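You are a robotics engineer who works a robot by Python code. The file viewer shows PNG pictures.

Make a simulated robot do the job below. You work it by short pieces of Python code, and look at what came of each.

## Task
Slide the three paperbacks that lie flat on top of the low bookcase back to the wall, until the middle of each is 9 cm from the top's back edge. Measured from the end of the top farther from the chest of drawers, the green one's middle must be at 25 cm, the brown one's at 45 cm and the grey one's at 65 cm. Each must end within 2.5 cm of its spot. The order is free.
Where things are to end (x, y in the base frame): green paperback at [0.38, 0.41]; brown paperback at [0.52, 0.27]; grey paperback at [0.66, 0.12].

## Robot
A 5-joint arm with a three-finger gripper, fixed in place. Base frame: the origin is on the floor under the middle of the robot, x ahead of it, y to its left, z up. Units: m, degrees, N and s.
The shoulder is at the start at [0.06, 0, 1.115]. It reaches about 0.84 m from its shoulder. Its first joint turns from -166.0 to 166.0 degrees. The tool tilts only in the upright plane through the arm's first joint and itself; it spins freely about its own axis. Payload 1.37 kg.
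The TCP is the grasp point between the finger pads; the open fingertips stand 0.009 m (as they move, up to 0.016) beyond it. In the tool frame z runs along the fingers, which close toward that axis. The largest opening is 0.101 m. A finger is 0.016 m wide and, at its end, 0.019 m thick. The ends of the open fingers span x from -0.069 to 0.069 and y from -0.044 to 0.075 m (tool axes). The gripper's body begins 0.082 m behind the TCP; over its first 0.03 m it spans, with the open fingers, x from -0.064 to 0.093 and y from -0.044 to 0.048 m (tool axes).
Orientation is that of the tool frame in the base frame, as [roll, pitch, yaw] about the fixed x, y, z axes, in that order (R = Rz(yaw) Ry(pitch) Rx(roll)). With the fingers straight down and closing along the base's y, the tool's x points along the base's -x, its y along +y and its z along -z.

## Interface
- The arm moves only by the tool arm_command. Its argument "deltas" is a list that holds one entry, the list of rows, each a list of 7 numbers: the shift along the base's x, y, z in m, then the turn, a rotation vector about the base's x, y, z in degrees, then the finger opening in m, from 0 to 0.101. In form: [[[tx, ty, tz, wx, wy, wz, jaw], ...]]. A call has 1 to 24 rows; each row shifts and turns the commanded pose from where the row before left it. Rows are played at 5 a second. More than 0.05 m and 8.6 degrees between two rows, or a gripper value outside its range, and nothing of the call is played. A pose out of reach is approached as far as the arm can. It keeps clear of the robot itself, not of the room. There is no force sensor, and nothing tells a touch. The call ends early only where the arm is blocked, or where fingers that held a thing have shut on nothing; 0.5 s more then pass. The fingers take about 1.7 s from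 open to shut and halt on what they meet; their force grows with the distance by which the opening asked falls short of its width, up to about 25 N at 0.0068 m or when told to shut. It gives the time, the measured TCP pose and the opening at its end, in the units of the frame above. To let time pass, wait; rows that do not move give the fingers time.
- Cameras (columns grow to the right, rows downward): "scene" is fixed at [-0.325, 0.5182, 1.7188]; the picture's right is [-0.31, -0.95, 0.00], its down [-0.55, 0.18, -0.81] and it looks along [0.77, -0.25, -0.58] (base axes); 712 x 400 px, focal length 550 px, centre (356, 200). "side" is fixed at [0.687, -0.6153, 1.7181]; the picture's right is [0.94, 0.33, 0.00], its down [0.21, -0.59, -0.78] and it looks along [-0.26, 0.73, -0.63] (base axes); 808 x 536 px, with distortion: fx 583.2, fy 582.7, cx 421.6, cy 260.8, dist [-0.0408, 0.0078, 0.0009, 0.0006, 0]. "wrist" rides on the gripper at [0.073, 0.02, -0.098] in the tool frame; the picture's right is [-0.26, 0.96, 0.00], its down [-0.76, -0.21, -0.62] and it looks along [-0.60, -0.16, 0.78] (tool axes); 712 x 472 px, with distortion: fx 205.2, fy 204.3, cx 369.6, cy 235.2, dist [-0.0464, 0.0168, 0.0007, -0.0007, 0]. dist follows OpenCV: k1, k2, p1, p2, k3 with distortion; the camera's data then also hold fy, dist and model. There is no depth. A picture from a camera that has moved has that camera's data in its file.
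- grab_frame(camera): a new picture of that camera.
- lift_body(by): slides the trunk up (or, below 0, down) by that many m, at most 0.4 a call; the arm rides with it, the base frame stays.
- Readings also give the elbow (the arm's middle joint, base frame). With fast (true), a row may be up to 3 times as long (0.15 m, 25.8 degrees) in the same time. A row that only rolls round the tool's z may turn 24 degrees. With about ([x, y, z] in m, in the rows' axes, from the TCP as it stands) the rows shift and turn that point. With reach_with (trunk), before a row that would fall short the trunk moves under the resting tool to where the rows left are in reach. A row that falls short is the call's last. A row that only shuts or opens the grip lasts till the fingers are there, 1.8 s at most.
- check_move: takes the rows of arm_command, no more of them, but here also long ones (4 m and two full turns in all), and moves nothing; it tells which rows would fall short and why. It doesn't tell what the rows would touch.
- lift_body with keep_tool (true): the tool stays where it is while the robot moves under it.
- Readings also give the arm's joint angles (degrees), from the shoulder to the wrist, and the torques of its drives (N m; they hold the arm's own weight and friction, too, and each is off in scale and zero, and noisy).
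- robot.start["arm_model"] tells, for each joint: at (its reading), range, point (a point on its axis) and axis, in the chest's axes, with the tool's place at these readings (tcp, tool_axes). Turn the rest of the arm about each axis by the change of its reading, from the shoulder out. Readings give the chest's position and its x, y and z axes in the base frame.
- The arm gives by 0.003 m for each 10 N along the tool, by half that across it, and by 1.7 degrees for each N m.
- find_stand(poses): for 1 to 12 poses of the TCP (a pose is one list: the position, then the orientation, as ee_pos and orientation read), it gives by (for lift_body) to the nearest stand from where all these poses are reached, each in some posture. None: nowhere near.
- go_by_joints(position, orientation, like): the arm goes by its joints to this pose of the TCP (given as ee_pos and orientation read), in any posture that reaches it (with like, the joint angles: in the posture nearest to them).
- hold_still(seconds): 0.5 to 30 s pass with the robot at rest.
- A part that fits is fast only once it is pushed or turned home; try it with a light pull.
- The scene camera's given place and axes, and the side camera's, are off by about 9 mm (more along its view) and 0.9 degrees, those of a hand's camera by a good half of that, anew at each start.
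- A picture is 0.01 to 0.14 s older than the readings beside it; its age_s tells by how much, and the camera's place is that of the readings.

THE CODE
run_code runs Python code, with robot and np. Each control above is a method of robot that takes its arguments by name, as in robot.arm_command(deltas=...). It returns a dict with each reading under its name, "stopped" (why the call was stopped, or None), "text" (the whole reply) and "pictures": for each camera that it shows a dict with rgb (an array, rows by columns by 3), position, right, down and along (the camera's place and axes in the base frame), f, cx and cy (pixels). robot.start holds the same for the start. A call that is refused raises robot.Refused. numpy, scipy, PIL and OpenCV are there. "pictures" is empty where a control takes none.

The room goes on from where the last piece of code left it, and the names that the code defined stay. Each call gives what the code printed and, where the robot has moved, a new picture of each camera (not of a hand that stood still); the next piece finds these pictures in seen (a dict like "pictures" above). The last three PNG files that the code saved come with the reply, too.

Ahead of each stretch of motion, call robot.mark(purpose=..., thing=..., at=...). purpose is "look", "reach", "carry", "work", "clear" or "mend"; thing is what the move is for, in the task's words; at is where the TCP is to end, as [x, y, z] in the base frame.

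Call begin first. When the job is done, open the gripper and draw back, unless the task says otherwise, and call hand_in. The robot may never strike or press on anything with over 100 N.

Request:
begin()

```text
The code runs in /workdir/runs/start0.
t: 0.0
ee_pos: [0.3854, 0.0451, 1.3301]
orientation: [-180.0, 0.0, -180.0]
finger_gap: 0.0986
joint angles: [-7.9, 10.2, 0.0, 59.7, 0.0, 110.2, 7.8]
joint torques: [-0.12, -8.56, 0.62, -5.02, 0.06, -0.02, 0.02]
elbow: [0.1523, 0.0121, 1.4395]
trunk travel left (down, up): [-0.514, 0.076]
chest position: [-0.0004, 0.0004, 1.1152]
chest axes: [[1.0, 0.0002, 0.0004], [-0.0002, 1.0, -0.0008], [-0.0004, 0.0008, 1.0]]
at 0 s; pictures: scene, wrist, side
```

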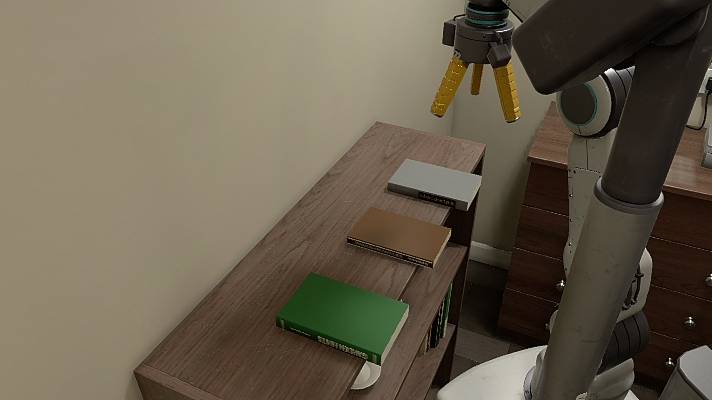

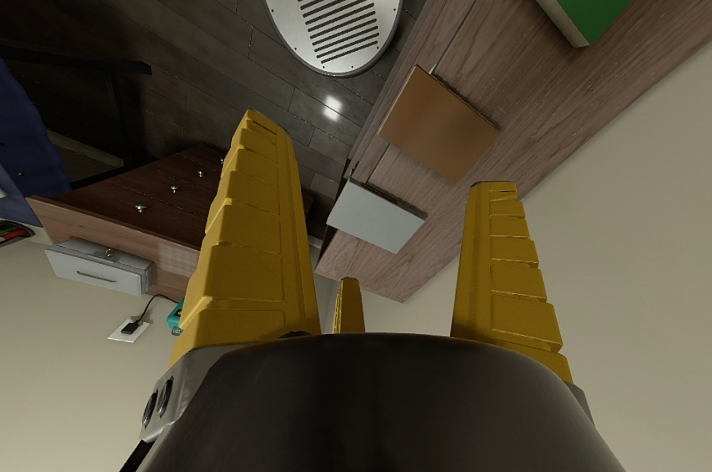

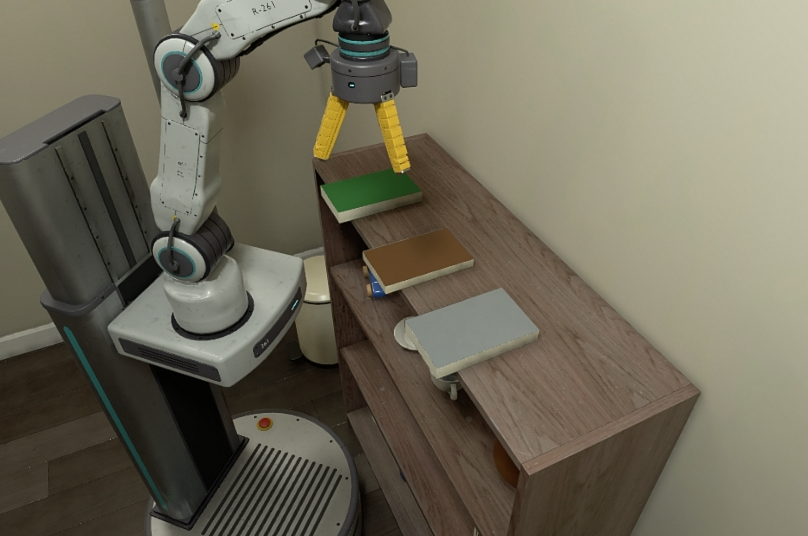

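```python
import pprint, cv2
from PIL import Image
s=robot.start
for k,v in s.items():
    if k not in('pictures',): pprint.pprint((k,v))
for c,p in s['pictures'].items():
    print(c,{k:v for k,v in p.items() if k!='rgb'})
def crop(p,box,sc,name):
    im=Image.fromarray(p['rgb']).crop(box); im=im.resize((im.width*sc,im.height*sc),Image.BICUBIC); im.save(name)
P0=s['pictures']
crop(P0['scene'],(250,110,510,400),4,'a.png')
crop(P0['side'],(300,120,560,400),4,'b.png')
crop(P0['wrist'],(300,0,660,320),3,'c.png')
```

```text
('stopped', None)
('text',
 't: 0.0\n'
 'ee_pos: [0.3854, 0.0451, 1.3301]\n'
 'orientation: [-180.0, 0.0, -180.0]\n'
 'finger_gap: 0.0986\n'
 'joint angles: [-7.9, 10.2, 0.0, 59.7, 0.0, 110.2, 7.8]\n'
 'joint torques: [-0.12, -8.56, 0.62, -5.02, 0.06, -0.02, 0.02]\n'
 'elbow: [0.1523, 0.0121, 1.4395]\n'
 'trunk travel left (down, up): [-0.514, 0.076]\n'
 'chest position: [-0.0004, 0.0004, 1.1152]\n'
 'chest axes: [[1.0, 0.0002, 0.0004], [-0.0002, 1.0, -0.0008], [-0.0004, '
 '0.0008, 1.0]]')
('t', 0.0)
('ee_pos', [0.3854, 0.0451, 1.3301])
('orientation', [-180.0, 0.0, -180.0])
('finger_gap', 0.0986)
('joint angles', [-7.9, 10.2, 0.0, 59.7, 0.0, 110.2, 7.8])
('joint torques', [-0.12, -8.56, 0.62, -5.02, 0.06, -0.02, 0.02])
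('elbow', [0.1523, 0.0121, 1.4395])
('trunk travel left (down, up)', [-0.514, 0.076])
('chest position', [-0.0004, 0.0004, 1.1152])
('chest axes',
 [[1.0, 0.0002, 0.0004], [-0.0002, 1.0, -0.0008], [-0.0004, 0.0008, 1.0]])
('arm_model',
 {'at': [-7.85, 10.16, 0.0, 59.68, 0.0, 110.16, 7.84],
  'axis': [[-0.0004, 0.0008, -1.0],
           [-0.1366, 0.9906, 0.0009],
           [0.0, 0.0, 0.0],
           [-0.1366, 0.9906, 0.0009],
           [0.0, 0.0, 0.0],
           [-0.1366, 0.9906, 0.0009],
           [-0.0003, 0.0008, -1.0]],
  'point': [[0.0603, -0.0008, -0.1563],
            [0.0604, -0.0009, 0.0001],
            [0.0781, 0.0015, 0.0998],
            [0.1537, 0.0117, 0.3263],
            [0.2201, 0.0208, 0.3882],
            [0.3866, 0.0437, 0.4499],
            [0.3865, 0.0437, 0.3799]],
  'range': [[-164.0, 164.0],
            [-84.0, 118.0],
            [0.0, 0.0],
            [2.0, 147.0],
            [0.0, 0.0],
            [-115.0, 115.0],
            [-172.0, 172.0]],
  'slides': [False, False, False, False, False, False, False],
  'tcp': [0.3865, 0.0439, 0.215],
  'tool_axes': [[-1.0, -0.0002, 0.0003],
                [-0.0002, 1.0, 0.0008],
                [-0.0003, 0.0008, -1.0]]})
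scene {'position': array([-0.325 ,  0.5182,  1.7188]), 'right': array([-0.3133, -0.9496,  0.    ]), 'down': array([-0.5525,  0.1823, -0.8133]), 'along': array([ 0.7723, -0.2548, -0.5818]), 'f': 549.5, 'cx': 356.0, 'cy': 200.0, 'age_s': 0.053}
wrist {'position': array([0.3128, 0.0657, 1.4289]), 'right': array([2.636e-01, 9.647e-01, 8.000e-04]), 'down': array([ 0.7561, -0.2071,  0.6209]), 'along': array([ 0.5992, -0.163 , -0.7839]), 'f': 205.2, 'cx': 369.6, 'cy': 235.2, 'fy': 204.3, 'dist': array([-0.0464,  0.0168,  0.0007, -0.0007,  0.    ]), 'model': 'radial', 'age_s': 0.03}
side {'position': array([ 0.687 , -0.6153,  1.7181]), 'right': array([0.9431, 0.3326, 0.    ]), 'down': array([ 0.2098, -0.5949, -0.7759]), 'along': array([-0.2581,  0.7317, -0.6308]), 'f': 583.2, 'cx': 421.6, 'cy': 260.8, 'fy': 582.7, 'dist': array([-0.0408,  0.0078,  0.0009,  0.0006,  0.    ]), 'model': 'radial', 'age_s': 0.038}
at 0 s; pictures: a.png, b.png, c.png
```

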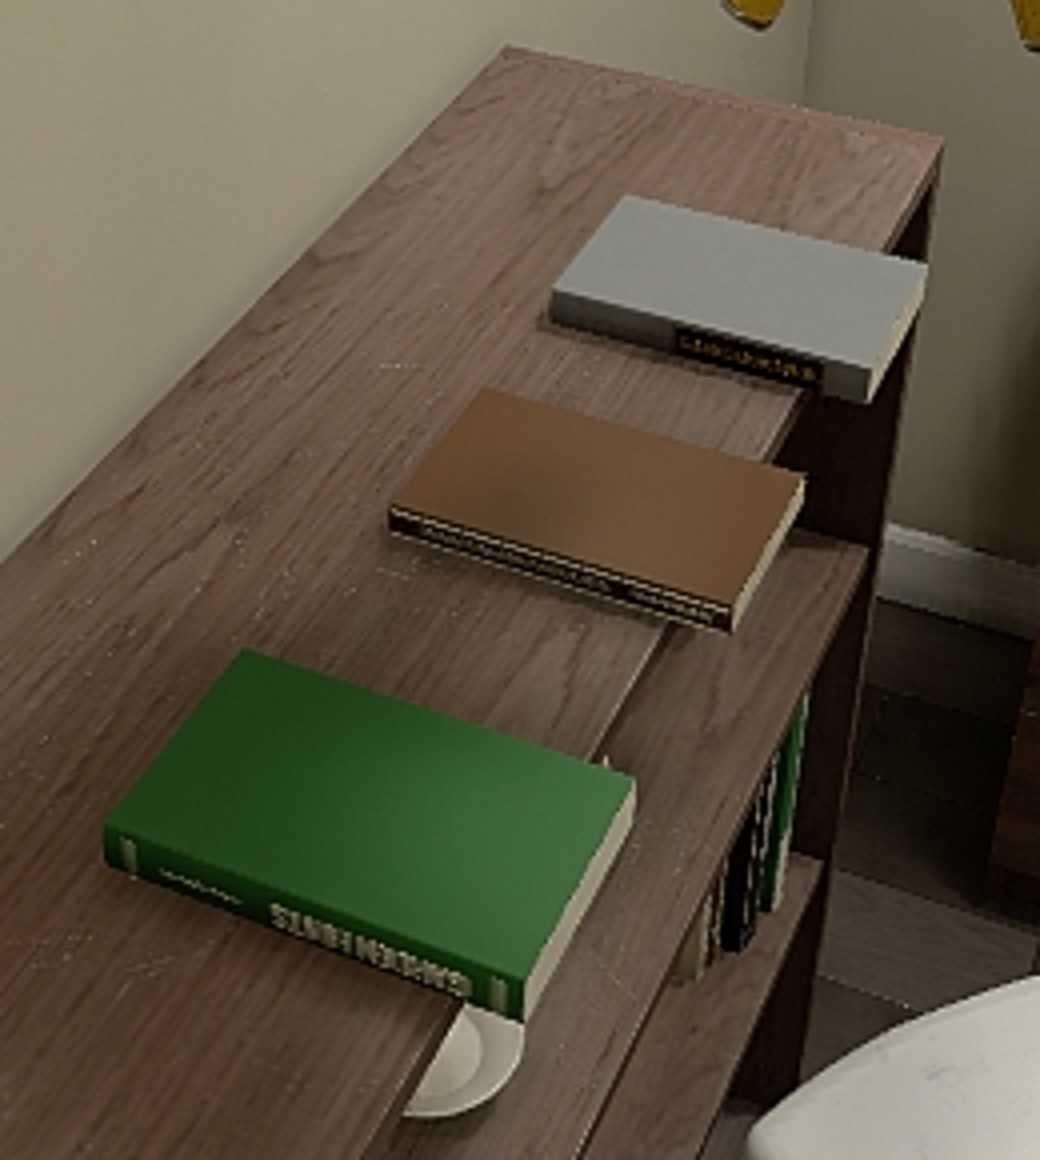

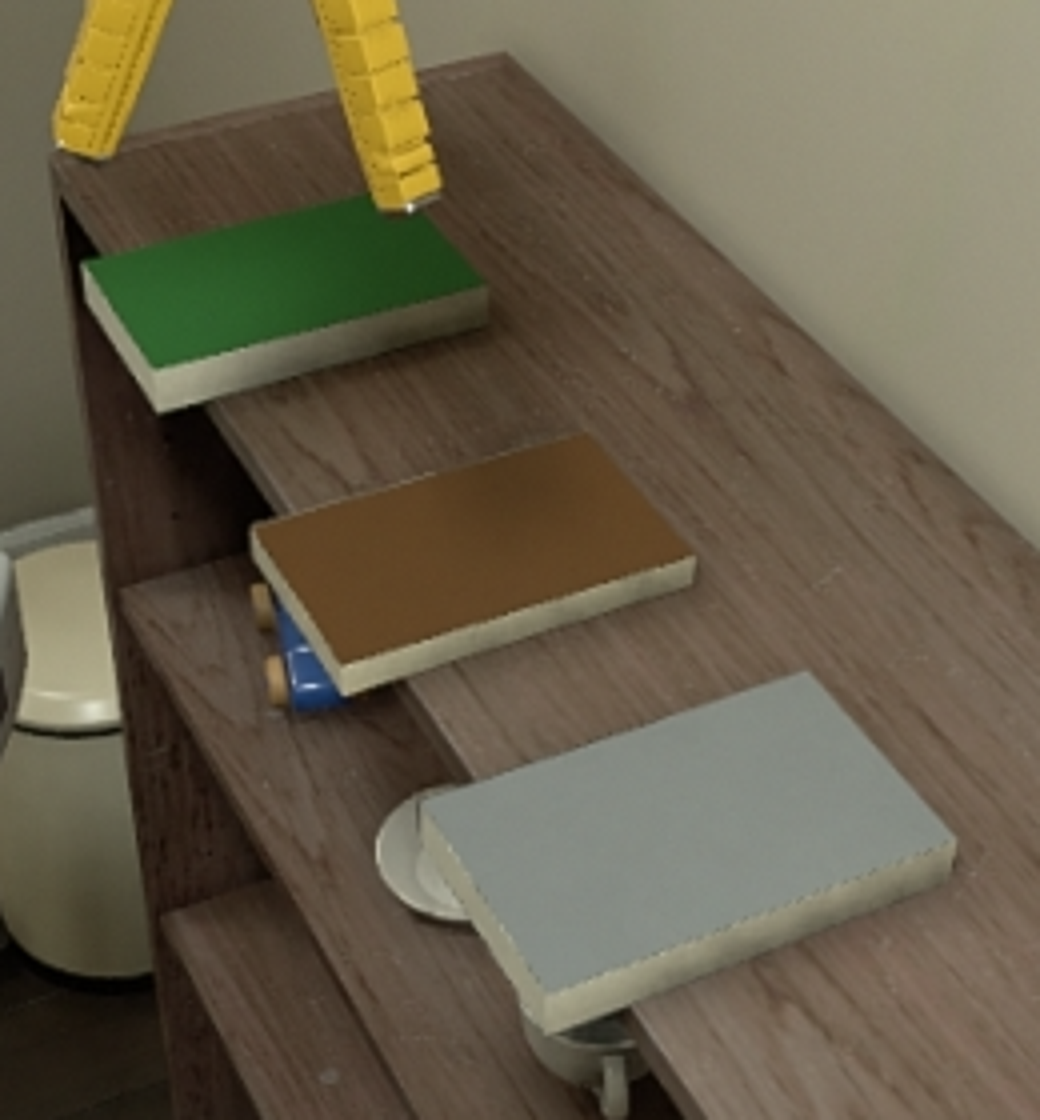

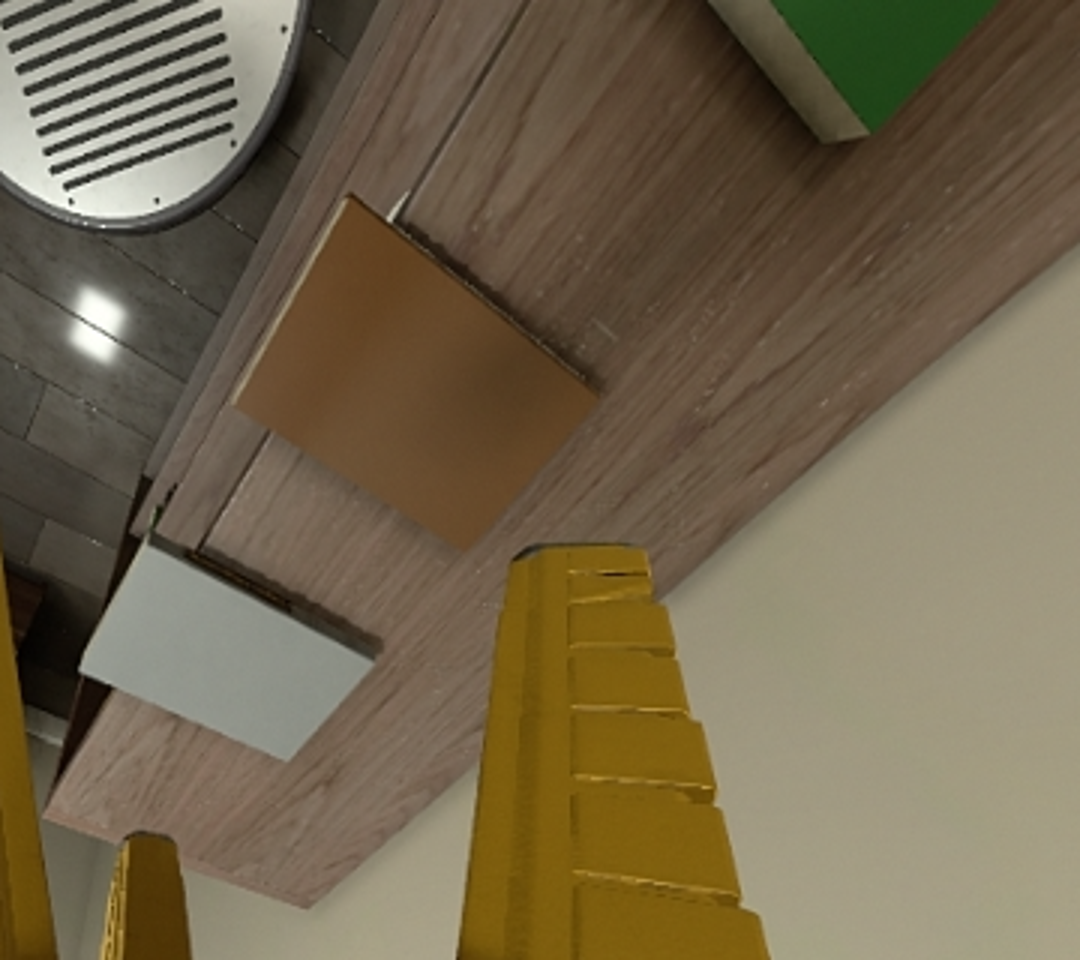

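```python
from scipy.optimize import least_squares
from scipy.spatial.transform import Rotation as Rot
def camR(p):
    R=np.array([p['right'],p['down'],p['along']],float); u,_,vt=np.linalg.svd(R); return u@vt
def proj(p,X,d=np.zeros(6)):
    X=np.atleast_2d(X).astype(float)
    R=Rot.from_rotvec(d[3:]).as_matrix()@camR(p)
    c=np.array(p['position'])+camR(p).T@d[:3]
    Y=(X-c)@R.T
    x=Y[:,0]/Y[:,2];y=Y[:,1]/Y[:,2]
    if p.get('dist') is not None:
        k1,k2,p1,p2,k3=p['dist'];r2=x*x+y*y;k=1+k1*r2+k2*r2**2+k3*r2**3
        x,y=x*k+2*p1*x*y+p2*(r2+2*x*x),y*k+p1*(r2+2*y*y)+2*p2*x*y
    return np.c_[p['f']*x+p['cx'],p.get('fy',p['f'])*y+p['cy']]
def cv(pt,o,sc): return (o[0]+pt[0]/sc,o[1]+pt[1]/sc)
# names: obj, F/B (front/back), N/D (near-green end / drawer end), t/b
sc_={'T_BD':(505,45),'T_FD':(944,138),
'grey_BDt':(626,196),'grey_FDt':(928,265),'grey_FNt':(869,369),'grey_BNt':(551,288),'grey_BNb':(551,320),'grey_FNb':(867,401),
'brown_BDt':(484,389),'brown_FDt':(806,475),'brown_FNt':(733,607),'brown_BNt':(389,505),'brown_BNb':(389,533),'brown_FNb':(731,632),
'green_BDt':(245,648),'green_FDt':(636,778),'green_FNt':(524,981),'green_BNt':(104,824),'green_BNb':(105,862),'green_FNb':(524,1022)}
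sd_={'T_BN':(505,52),'T_FN':(51,155),
'green_FNt':(82,263),'green_FDt':(157,370),'green_BDt':(488,285),'green_FDb':(160,413),'green_BDb':(488,322),
'brown_FNt':(250,524),'brown_FDt':(340,665),'brown_BDt':(696,555),'brown_BNt':(587,432),'brown_FDb':(343,696),'brown_BDb':(694,583),
'grey_FNt':(421,803),'grey_FDt':(545,994),'grey_BDt':(955,839),'grey_BNt':(808,671),'grey_FDb':(548,1033),'grey_BDb':(951,876)}
wr_={'brown_FNt':(349,195),'brown_FDt':(234,403),'brown_BDt':(464,551),'brown_BNt':(600,397),
'grey_FNt':(148,540),'grey_FDt':(80,669),'grey_BDt':(289,761),'grey_BNt':(375,660),'green_BDt':(872,134),'T_FD':(45,816),'T_BD':(309,908)}
obs=[('scene',k,cv(v,(250,110),4)) for k,v in sc_.items()]+[('side',k,cv(v,(300,120),4)) for k,v in sd_.items()]+[('wrist',k,cv(v,(300,0),3)) for k,v in wr_.items()]
obs+=[('scene','T_BN',(134,371)),('side','T_FD',(524,468)),('side','T_BD',(700.5,391))]
names=['green','brown','grey']
def pt(x,name):
    o,c=name.split('_')
    if o=='T': cx,cy,a,L,W,z=x[:6]
    else:
        i=names.index(o); cx,cy,a,L,W,h=x[6+6*i:12+6*i]; z=x[5]+(h if c[2]=='t' else 0)
    n=np.array([np.cos(a),np.sin(a)]);u=np.array([n[1],-n[0]])
    q=np.array([cx,cy])+n*L/2*(1 if c[0]=='B' else -1)+u*W/2*(1 if c[1]=='D' else -1)
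    return np.r_[q,z]
ci={'scene':0,'side':1,'wrist':2}
tg={'green':[.38,.41],'brown':[.52,.27],'grey':[.66,.12]}
def spots(x):
    a=x[2];n=np.array([np.cos(a),np.sin(a)]);u=np.array([n[1],-n[0]]);o=pt(x,'T_BN')[:2]
    return {k:o-n*.09+u*d for k,d in zip(names,(.25,.45,.65))}
def res(x,use_t=True):
    r=[]
    for c,k,uv in obs:
        r+=list((proj(P0[c],pt(x,k),x[24+6*ci[c]:30+6*ci[c]])[0]-uv)/0.6)
    for c,i in ci.items():
        f=.55 if c=='wrist' else 1
        r+=list(x[24+6*i:30+6*i]/(f*np.array([.005,.005,.008,.009,.009,.009])))
    if use_t:
        for k,v in spots(x).items(): r+=list((v-tg[k])/.003)
    return np.array(r)
x0=np.r_[.48,.22,.78,.3,.9,.9, .28,.3,.78,.18,.12,.02,.42,.16,.78,.18,.12,.02,.56,.02,.78,.18,.12,.02,np.zeros(18)]
np.set_printoptions(precision=4,suppress=True,linewidth=150)
for ut in (False,True):
    sol=least_squares(res,x0,args=(ut,));X=sol.x
    print(sol.cost);print(X.reshape(-1,6));print('sd',np.sqrt(np.diag(np.linalg.inv(sol.jac.T@sol.jac)))[:24].reshape(-1,6));print(spots(X))
for (c,k,uv),r in zip(obs,sol.fun[:2*len(obs)].reshape(-1,2)):
    if np.abs(r).max()>1.3: print(c,k,r*.6)
```

```text
49.12157986934612
[[ 0.4702  0.2307  0.7828  0.2948  0.8868  1.0535]
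 [ 0.2509  0.3274  0.7859  0.1803  0.1118  0.0239]
 [ 0.4123  0.159   0.7842  0.1706  0.105   0.0153]
 [ 0.5508  0.0166  0.7882  0.176   0.1083  0.0203]
 [ 0.0086  0.0004 -0.0093 -0.0076 -0.0176 -0.0153]
 [ 0.0026  0.004   0.0081 -0.0084 -0.0027  0.0006]
 [ 0.0021  0.001  -0.0013 -0.0062 -0.0001 -0.0019]]
sd [[0.0033 0.0031 0.0035 0.0022 0.0057 0.004 ]
 [0.0031 0.0031 0.0052 0.0014 0.0011 0.0007]
 [0.003  0.0027 0.0045 0.0013 0.0009 0.0007]
 [0.0033 0.0028 0.0048 0.0013 0.001  0.0007]]
{'green': array([0.3745, 0.4083]), 'brown': array([0.5155, 0.2665]), 'grey': array([0.6566, 0.1248])}
51.8338880195041
[[ 0.4736  0.2306  0.7806  0.2953  0.887   1.0525]
 [ 0.2541  0.3276  0.7838  0.1805  0.1118  0.0239]
 [ 0.4152  0.159   0.7821  0.1707  0.105   0.0153]
 [ 0.5536  0.0163  0.7858  0.1762  0.1083  0.0204]
 [ 0.0073 -0.0006 -0.0071 -0.0078 -0.0182 -0.0174]
 [ 0.0031  0.0048  0.007  -0.0078 -0.0049 -0.0005]
 [ 0.0027  0.0021  0.0009 -0.0053  0.0004 -0.0039]]
sd [[0.0018 0.0018 0.0032 0.0016 0.0038 0.0034]
 [0.0017 0.0017 0.005  0.001  0.001  0.0007]
 [0.0017 0.0019 0.0043 0.0009 0.0008 0.0007]
 [0.002  0.0024 0.0045 0.001  0.0009 0.0006]]
{'green': array([0.3784, 0.4087]), 'brown': array([0.5191, 0.2666]), 'grey': array([0.6599, 0.1245])}
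scene brown_BNb [ 0.5391 -0.8701]
scene green_BNb [0.9651 0.7248]
side T_BN [0.899  0.3419]
side brown_FDb [-0.4218 -0.8375]
wrist grey_FNt [0.0196 0.9841]
side T_FD [1.354  2.0676]
side T_BD [-1.6124 -2.1783]
at 0 s; pictures: none, as the robot has not moved
```

```python
a=X[2];n=np.array([np.cos(a),np.sin(a),0]);u=np.array([n[1],-n[0],0]);ez=np.array([0,0,1.])
cur=np.array(s['ee_pos'])
W=[]
for k in ['grey','brown','green']:
    i=names.index(k);b=X[6+6*i:12+6*i]
    st=np.r_[b[:2],1.075]-n*(b[3]/2+.03+.02);en=np.r_[spots(X)[k],1.075]-n*(b[3]/2+.03)
    W+=[st,en];print(k,st,en)
rows=[];p=cur
for j,w in enumerate(W):
    rows.append([*(w-p),0,0,15 if j==0 else 0,.045]);p=w
print(robot.check_move(deltas=[[[float(v) for v in r] for r in rows]])['text'])
crop(P0['scene'],(415,0,545,130),7,'a.png')
crop(P0['side'],(295,40,435,180),7,'b.png')
```

```text
grey [ 0.4554 -0.0809  1.075 ] [0.576  0.0414 1.075 ]
brown [0.319  0.0637 1.075 ] [0.4372 0.1854 1.075 ]
green [0.1545 0.2289 1.075 ] [0.2929 0.3241 1.075 ]
every row is in reach
at 0 s; pictures: scene, wrist, side, a.png, b.png
```

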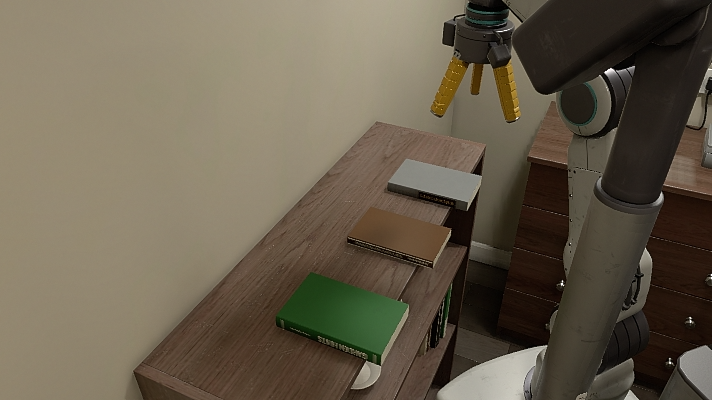

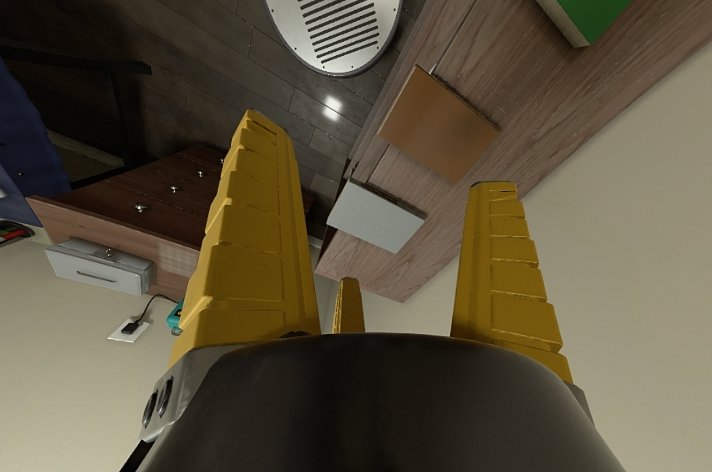

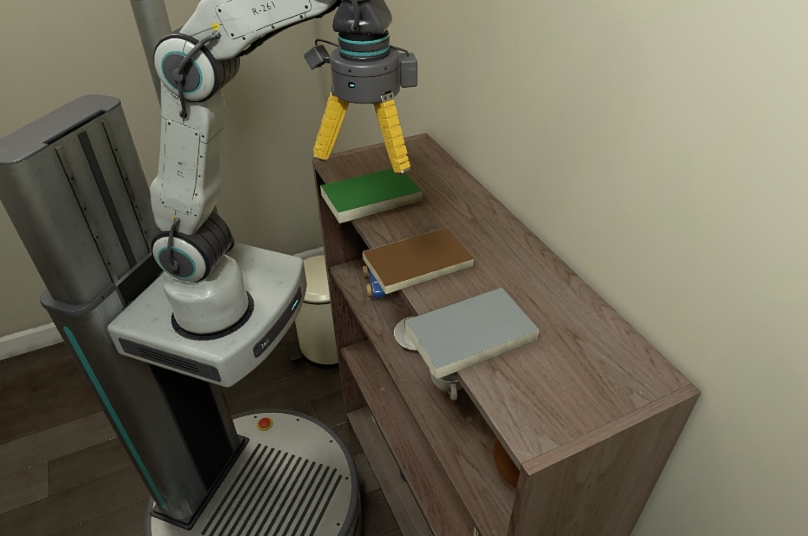

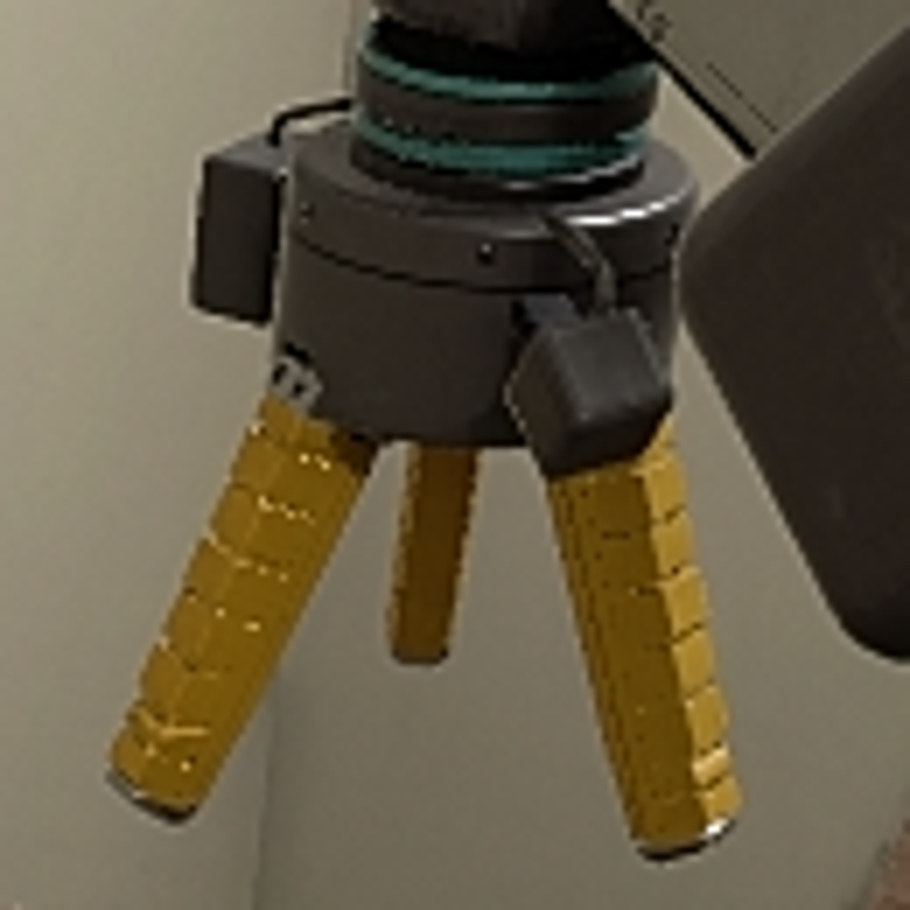

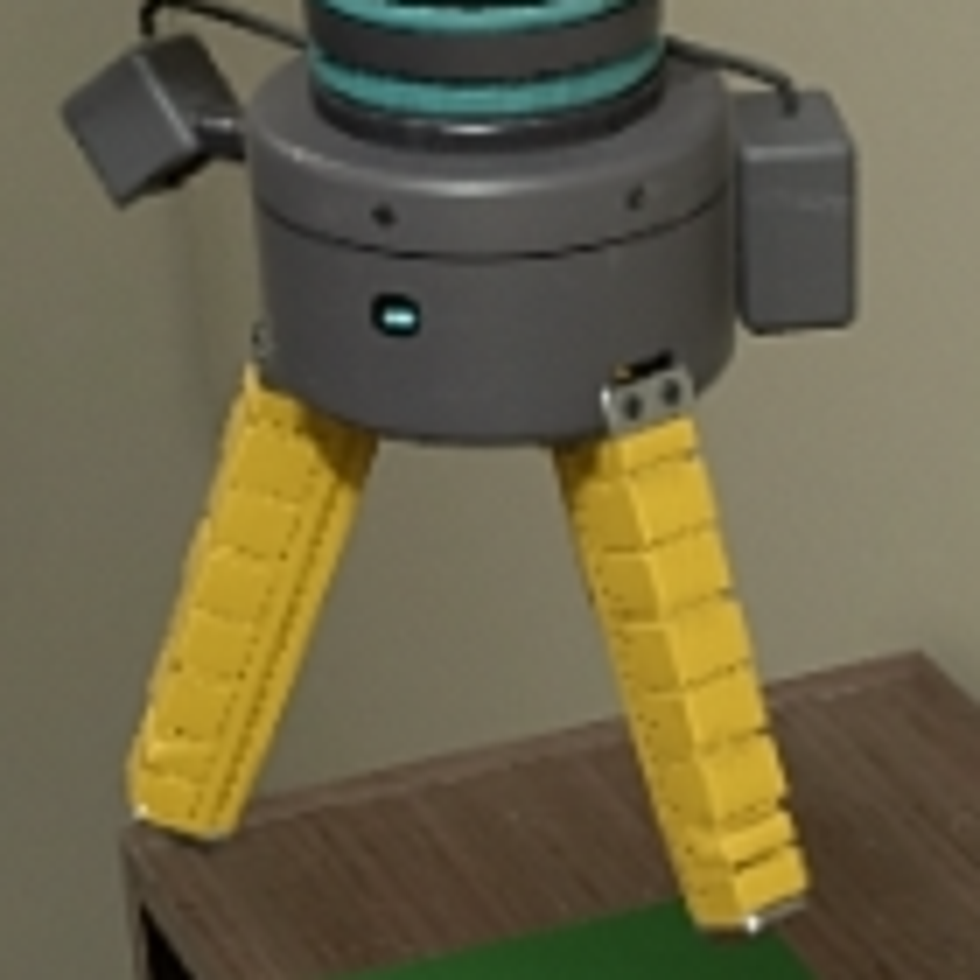

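```python
cmd=np.array(s['ee_pos'],float);jaw=0.0986;G=0.045
def ease(N):
    t=np.arange(1,N+1)/N; return (1-np.cos(np.pi*t))/2
def play(pts,yaw=0,g=None):
    global cmd,jaw
    N=len(pts);e=np.r_[0,ease(N)];g=jaw if g is None else g
    rows=[];p=cmd
    for j,w in enumerate(pts):
        rows.append([float(v) for v in (*(w-p),0,0,yaw*(e[j+1]-e[j]),jaw+(g-jaw)*min(1,(j+1)/max(1,N-3)))]);p=w
    r=robot.arm_command(deltas=[rows]);cmd=np.array(p);jaw=g
    print(r['text'],'\nstopped',r['stopped'],'cmd',cmd);return r
def line(to,N): return [cmd+(to-cmd)*e for e in ease(N)]
to=W[0].copy()
robot.mark(purpose='reach',thing='grey paperback',at=to.tolist())
r1=play(line(to,12),yaw=np.degrees(a)-30,g=G)
```

```text
t: 2.9
ee_pos: [0.4567, -0.0807, 1.0742]
orientation: [180.0, -0.1, -165.0]
finger_gap: 0.0443
joint angles: [11.6, 22.5, 0.0, 98.2, 0.0, 59.5, -26.5]
joint torques: [0.13, -11.6, 0.47, -5.08, 0.06, -0.06, 0.0]
elbow: [0.2168, -0.0317, 1.4125]
joints allow a turn about the tool's z of: [190.0, -140.0]
trunk travel left (down, up): [-0.514, 0.076]
chest position: [-0.0001, 0.0001, 1.1152]
chest axes: [[1.0, 0.0, 0.0], [0.0, 1.0, -0.0005], [0.0, 0.0005, 1.0]] 
stopped None cmd [ 0.4554 -0.0809  1.075 ]
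at 3 s; pictures: scene, wrist, side
```

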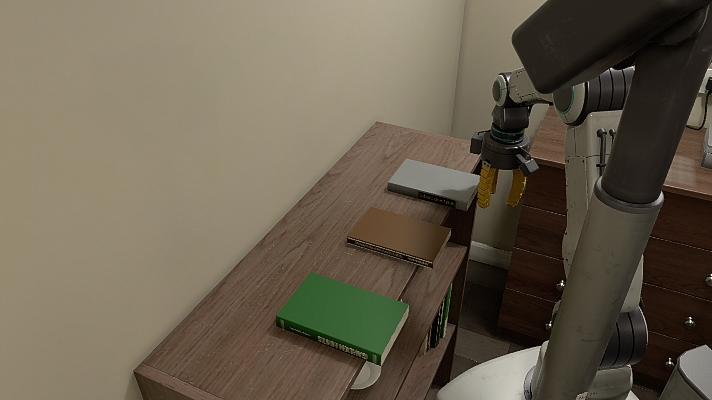

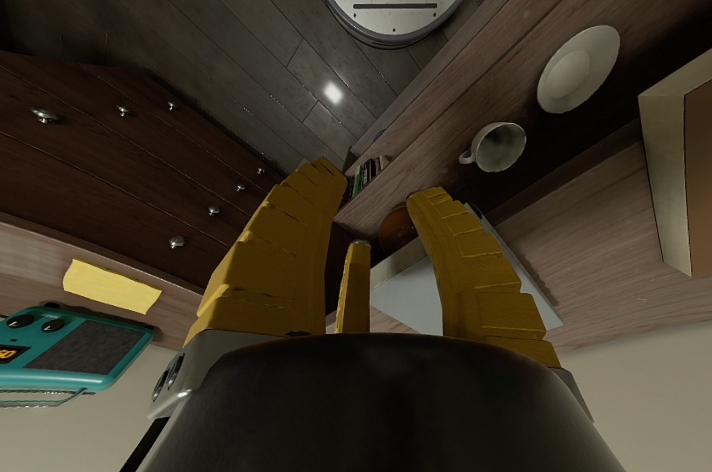

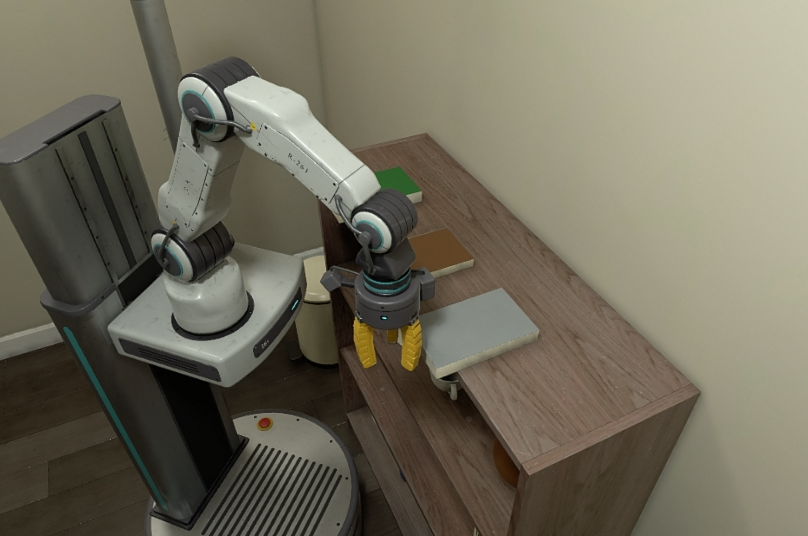

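```python
P1=dict(seen)
def cropg(p,box,sc,name,g=0.7):
    im=Image.fromarray((255*(p['rgb']/255.)**g).astype('uint8')).crop(box); im=im.resize((im.width*sc,im.height*sc),Image.BICUBIC); im.save(name)
cropg(P1['scene'],(440,130,550,230),9,'a.png')
cropg(P1['side'],(340,300,460,390),9,'b.png')
cropg(P1['wrist'],(290,40,712,350),4,'c.png')
print({k:v for k,v in P1['wrist'].items() if k!='rgb'})
for k in ['brown_FNt','brown_FDt','brown_FDb','brown_BDt','brown_BDb','grey_FNt','grey_FNb','grey_BNt','grey_BNb','grey_FDt','grey_FDb']:
    print(k,(proj(P1['wrist'],pt(X,k),X[36:42])[0]-(290,40))*4)
```

```text
{'position': array([ 0.3832, -0.0797,  1.1742]), 'right': array([0.0056, 1.    , 0.001 ]), 'down': array([ 0.7856, -0.005 ,  0.6187]), 'along': array([ 0.6186, -0.0026, -0.7857]), 'f': 205.2, 'cx': 369.6, 'cy': 235.2, 'fy': 204.3, 'dist': array([-0.0464,  0.0168,  0.0007, -0.0007,  0.    ]), 'model': 'radial', 'age_s': 0.019}
brown_FNt [ 76964.6252 -42755.4946]
brown_FDt [1621.0968  200.1689]
brown_FDb [1435.2794  206.9865]
brown_BDt [1623.4782  944.7246]
brown_BDb [1516.7297  887.9421]
grey_FNt [780.7654 715.1633]
grey_FNb [727.2733 649.4305]
grey_BNt [1102.1415 1130.0532]
grey_BNb [1044.8316 1058.1449]
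grey_FDt [ 287.9702 1027.3957]
grey_FDb [290.3009 951.2808]
at 3 s; pictures: a.png, b.png, c.png
```

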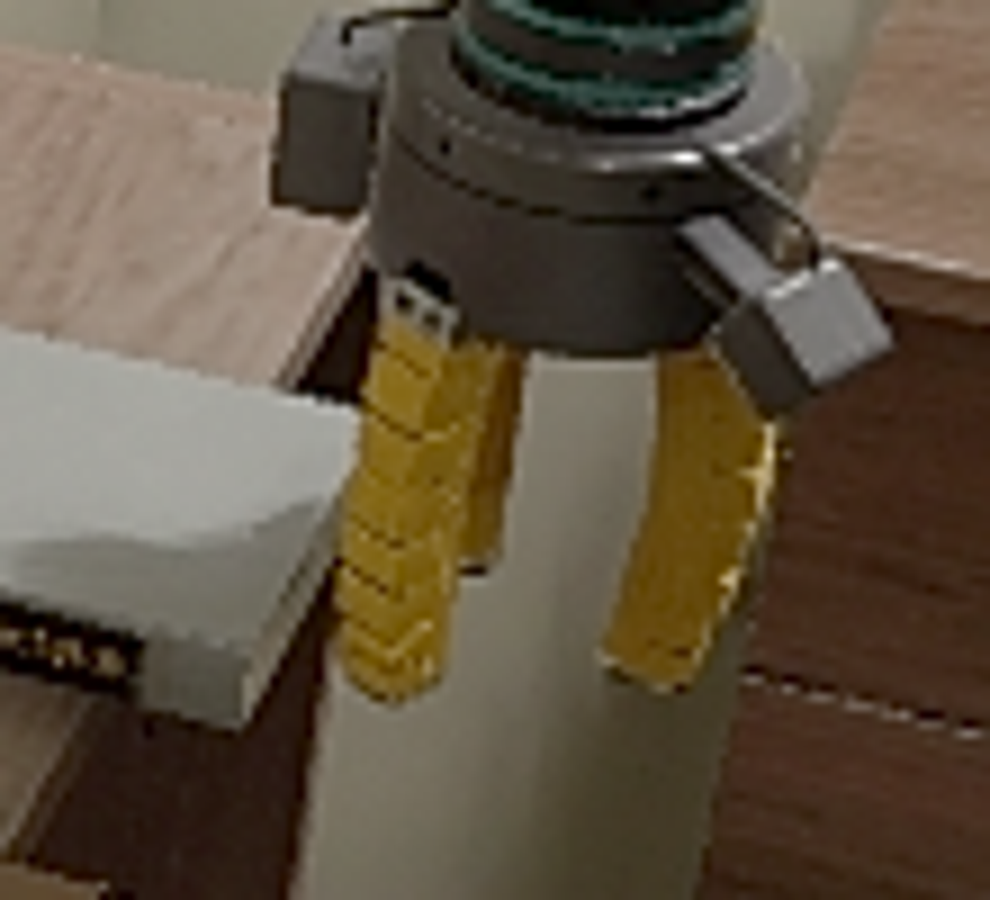

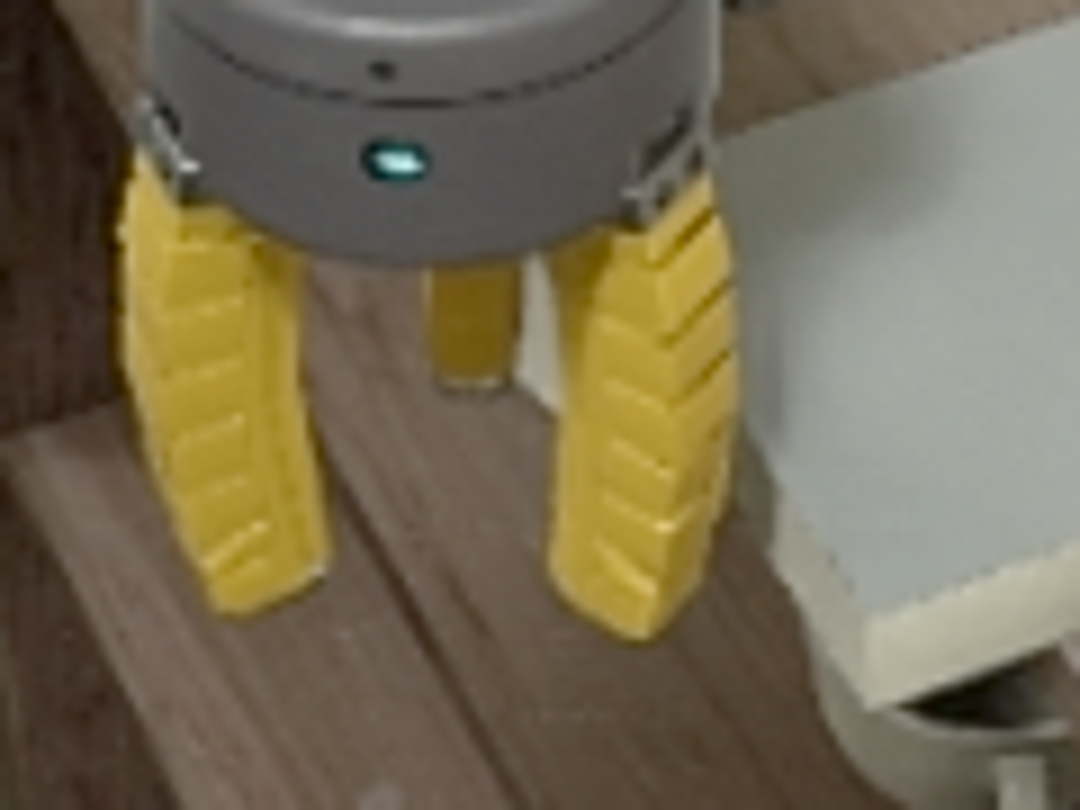

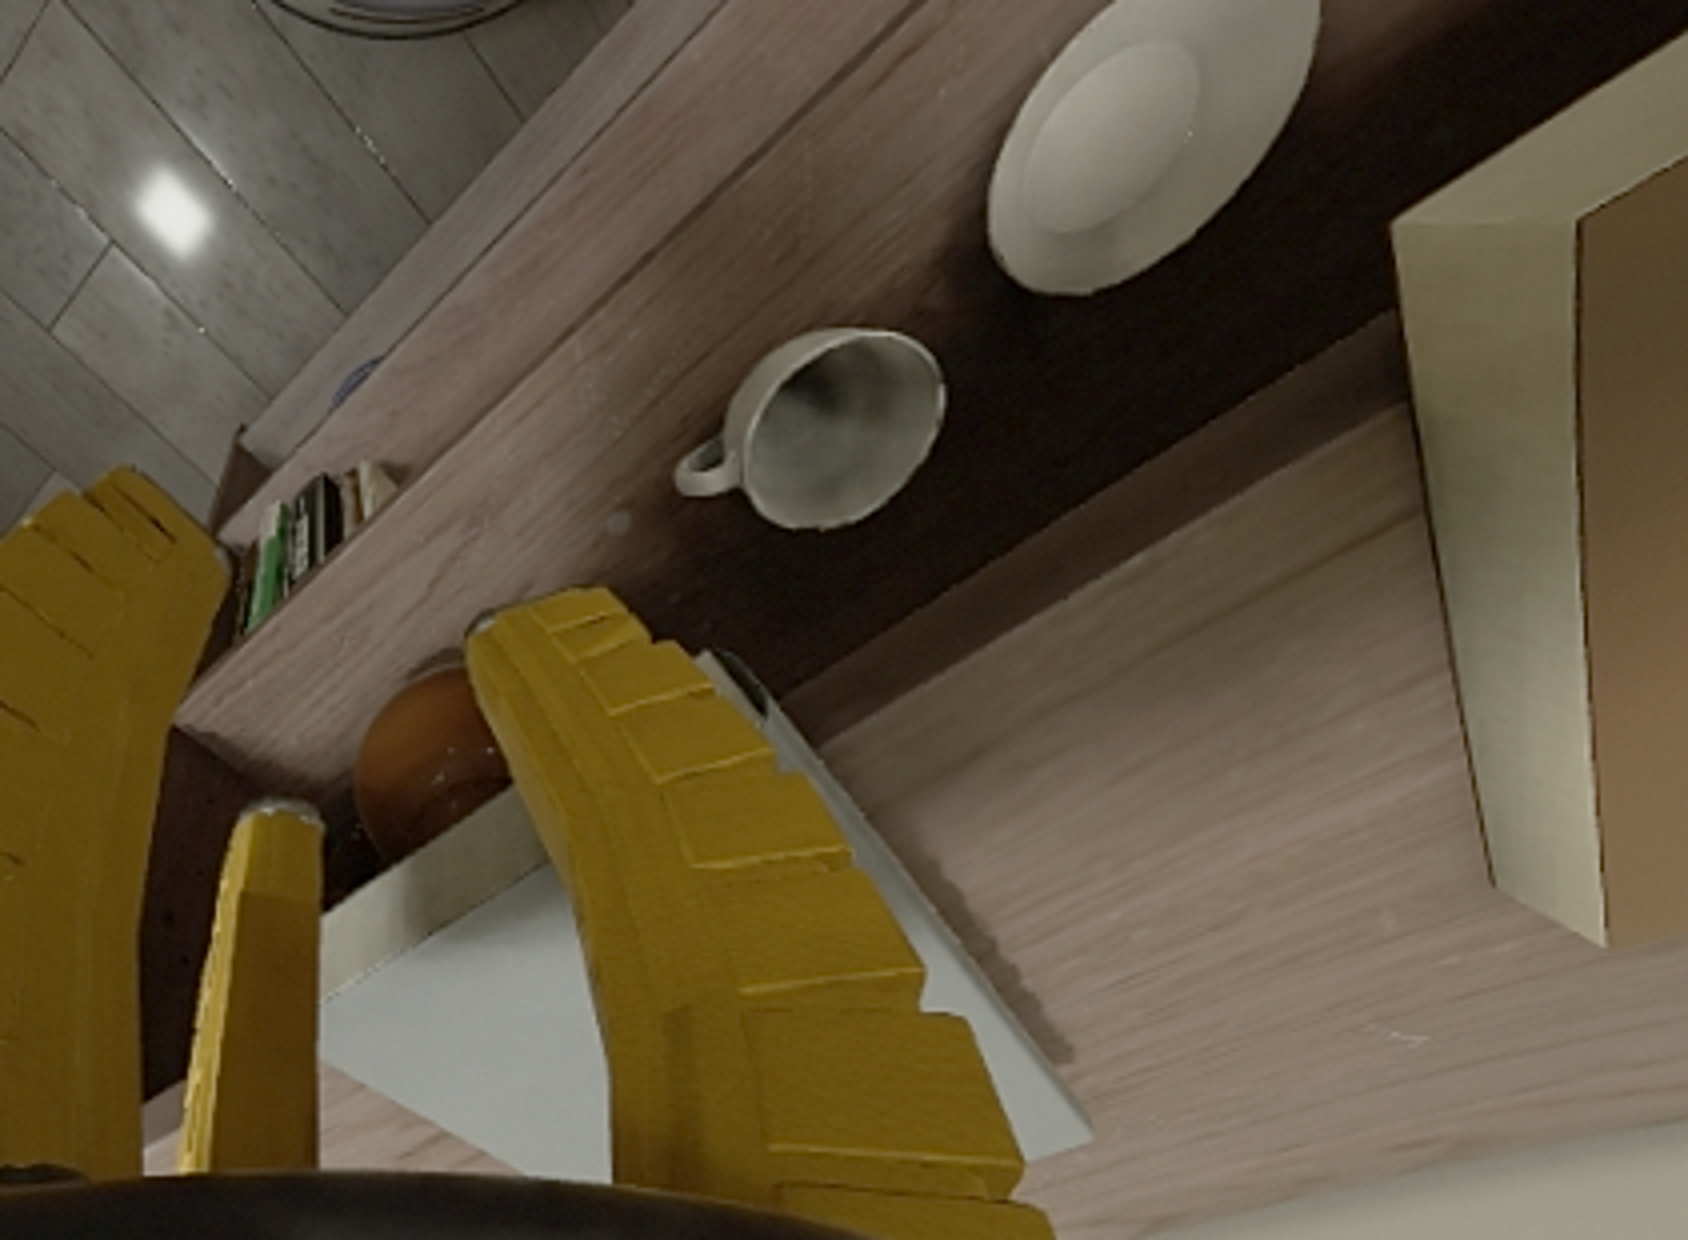

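```python
w1={'brown_FDt':(1578,220),'brown_FDb':(1391,222),'brown_BDt':(1607,947),'brown_BDb':(1490,884),'grey_FNb':(706,650),'grey_BNt':(1094,1138)}
def T(r): return np.array(r['ee_pos']),Rot.from_euler('xyz',r['orientation'],degrees=True).as_matrix()
def ray(p,uv,d):
    K=np.array([[p['f'],0,p['cx']],[0,p.get('fy',p['f']),p['cy']],[0,0,1]])
    q=cv2.undistortPointsIter(np.array([[uv]],float),K,np.array(p.get('dist',np.zeros(5))),None,None,(3,50,1e-9))[0,0] if hasattr(cv2,'undistortPointsIter') else cv2.undistortPoints(np.array([[uv]],float),K,np.array(p.get('dist',np.zeros(5))))[0,0]
    R=Rot.from_rotvec(d[3:]).as_matrix()@camR(p)
    return np.array(p['position'])+camR(p).T@d[:3],R.T@np.r_[q,1]
def onz(p,uv,d,z):
    c,v=ray(p,uv,d);return c+v*(z-c[2])/v[2]
D=lambda x,c:x[24+6*ci[c]:30+6*ci[c]]
scr=[('side',cv((385,214),(295,40),7),cv((382,69),(340,300),9)),('scene',cv((306,211),(415,0),7),cv((446,148),(440,130),9)),('scene',cv((487,251),(415,0),7),cv((654,190),(440,130),9))]
def res2(x):
    r=list(res(x[:42]))
    for k,v in w1.items(): r+=list((proj(P1['wrist'],pt(x,k)+x[47:50],D(x,'wrist'))[0]-cv(v,(290,40),4))/.8)
    nn=np.array([np.cos(x[2]),np.sin(x[2]),0])
    for v in [(1410,402),(820,745)]: r.append((onz(P1['wrist'],cv(v,(290,40),4),D(x,'wrist'),x[5]+x[49])-x[47:50]-pt(x,'T_FN'))@nn/.001)
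    r+=list(x[47:50]/.001)
    for j,(c,u0,u1) in enumerate(scr):
        q=np.array([x[42]*np.cos(x[44+j]),x[42]*np.sin(x[44+j]),x[43]])
        for rr,uv in ((s,u0),(r1,u1)):
            t,R=T(rr);r+=list((proj(P0[c],t+R@q,D(x,c))[0]-uv)/.7)
    r.append((x[42]-.044)/.001)
    return np.array(r)
sol=least_squares(res2,np.r_[X[:42],.044,-.115,-1.5,1.6,.4,0,0,0],loss='soft_l1');X2=sol.x
print(sol.cost,'\n',X2[:42].reshape(-1,6),X2[42:]);print('sd',np.sqrt(np.diag(np.linalg.inv(sol.jac.T@sol.jac)))[:6]);print(spots(X2));print(sol.fun[-30:])
def tri(L):
    f=lambda q:np.concatenate([proj(P1[c],q,D(X2,c))[0]-uv for c,uv in L])
    o=least_squares(f,[.45,-.08,1.06]);d=o.x-r1['ee_pos'];return o.x,np.array([d@n,d@u,d[2]]),o.fun
print(tri([('scene',cv((678,688),(440,130),9)),('side',cv((225,608),(340,300),9)),('wrist',cv((120,470),(290,40),4))]))
print(tri([('scene',cv((603,660),(440,130),9)),('side',cv((325,560),(340,300),9)),('wrist',cv((226,555),(290,40),4))]))
print(tri([('side',cv((470,388),(340,300),9)),('wrist',cv((478,630),(290,40),4))]))
print(tri([('side',cv((565,565),(340,300),9)),('wrist',cv((280,805),(290,40),4)),('scene',cv((462,570),(440,130),9))]))
```

```text
41.463076588497756 
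 [[ 0.4754  0.2272  0.7854  0.2984  0.8933  1.0486]
 [ 0.2532  0.3245  0.786   0.1818  0.1122  0.0248]
 [ 0.4157  0.1557  0.7854  0.1716  0.1055  0.0168]
 [ 0.5554  0.0127  0.7881  0.178   0.1086  0.0219]
 [ 0.0147  0.002  -0.0107 -0.0091 -0.0134 -0.0171]
 [ 0.0033  0.0034 -0.0042 -0.0022 -0.004   0.0002]
 [ 0.0005  0.0016  0.0016 -0.0028  0.0022 -0.0005]] [ 0.044  -0.127  -1.5451  1.5777  0.533   0.0007 -0.0001  0.0003]
sd [0.0017 0.0016 0.0037 0.0014 0.0029 0.0035]
{'green': array([0.3782, 0.4081]), 'brown': array([0.5196, 0.2667]), 'grey': array([0.6611, 0.1253])}
[-0.1105 -0.27    0.0892 -0.2257 -0.6359  0.1782  1.0313  0.6694  0.4138  0.1044 -1.2759 -1.7431  0.3779 -1.1509  0.7187 -0.1275  0.3409 -0.2492
 -0.3608  0.2545  0.5344  0.289  -0.0924  0.0549 -0.4674  0.1048  0.603  -0.188  -0.1422 -0.0128]
(array([ 0.4231, -0.1084,  1.0525]), array([-0.0434, -0.004 , -0.0217]), array([ 0.1469,  1.6881, -2.1511, -0.1771,  0.2479,  1.0431]))
(array([ 0.4357, -0.0939,  1.0542]), array([-0.0242, -0.0054, -0.02  ]), array([-0.7699,  2.2106, -1.6702, -0.4465, -0.1827,  0.9819]))
(array([ 0.4471, -0.0541,  1.0566]), array([ 0.0119, -0.0257, -0.0176]), array([-0.9084,  0.8164,  0.3769,  0.3464]))
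(array([ 0.4793, -0.0866,  1.0606]), array([ 0.0119,  0.0201, -0.0136]), array([ 0.7223,  0.0835,  0.3171, -0.3432,  1.2419, -0.7413]))
at 3 s; pictures: none, as the robot has not moved
```

```python
X=X2[:42].copy()
a=X[2];n=np.array([np.cos(a),np.sin(a),0]);u=np.array([n[1],-n[0],0])
def nu(nv,uv,z): return n*nv+u*uv+ez*z
B={k:X[6+6*i:12+6*i] for i,k in enumerate(names)};S={k:np.r_[v,0] for k,v in spots(X).items()}
for k in names: print(k,np.r_[B[k][:2],0]@n,np.r_[B[k][:2],0]@u,S[k]@n,S[k]@u)
to=nu(S['grey']@n-B['grey'][3]/2-.0295-.006,cmd@u-.003,1.075)
robot.mark(purpose='work',thing='grey paperback',at=to.tolist())
r2=play(line(to,17))
```

```text
green 0.40851754630954734 -0.05039478576554771 0.5560372302160143 -0.021174073649706422
brown 0.40403547438304654 0.18380209173969145 0.5560372302160143 0.1788259263502936
grey 0.40169502344414065 0.38371865322311505 0.5560372302160143 0.3788259263502935
t: 7.0
ee_pos: [0.5738, 0.0396, 1.0766]
orientation: [180.0, -0.2, -165.0]
finger_gap: 0.0443
joint angles: [-4.4, 41.7, 0.0, 63.1, 0.0, 75.4, -10.6]
joint torques: [-0.24, -16.23, 0.41, -5.65, 0.08, -0.05, 0.0]
elbow: [0.3121, 0.0168, 1.3438]
joints allow a turn about the tool's z of: [180.0, -160.0]
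trunk travel left (down, up): [-0.514, 0.076]
chest position: [-0.0009, 0.0006, 1.1145]
chest axes: [[1.0, 0.0, -0.0003], [0.0, 1.0, -0.0008], [0.0003, 0.0008, 1.0]] 
stopped None cmd [0.5712 0.0391 1.075 ]
at 7 s; pictures: scene, wrist, side
```

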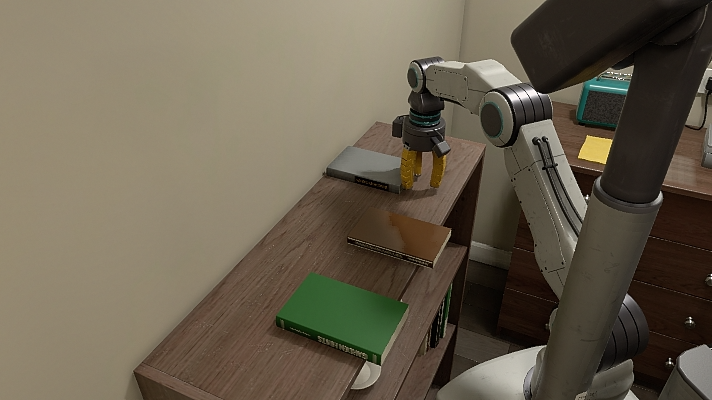

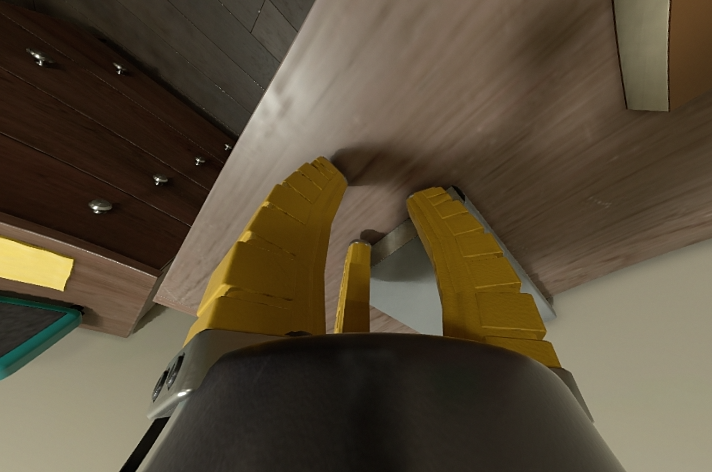

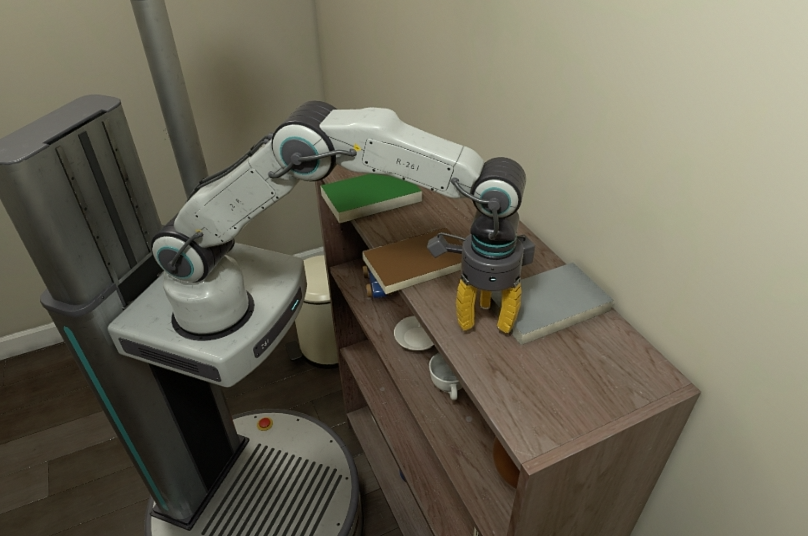

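```python
P2=dict(seen)
from PIL import ImageDraw
def overlay(P,c,box,sc,name,ks,x=None):
    p=P[c];im=Image.fromarray((255*(p['rgb']/255.)**.7).astype('uint8')).crop(box); im=im.resize((im.width*sc,im.height*sc),Image.BICUBIC)
    dr=ImageDraw.Draw(im)
    if x is None:
        x=X.copy()
        for i,k in enumerate(names): x[6+6*i:8+6*i]=S[k][:2]
    for k in ks:
        for q in ('FNt','FDt','BDt','BNt'):
            v=(proj(p,pt(x,k+'_'+q),D(X,c))[0]-box[:2])*sc
            dr.ellipse([v[0]-3,v[1]-3,v[0]+3,v[1]+3],fill='red')
    im.save(name)
overlay(P2,'scene',(310,120,460,210),7,'a.png',['grey'])
overlay(P2,'side',(440,245,630,360),6,'b.png',['grey'])
cropg(P2['wrist'],(290,40,712,350),4,'c.png')
```

```text
at 7 s; pictures: a.png, b.png, c.png
```

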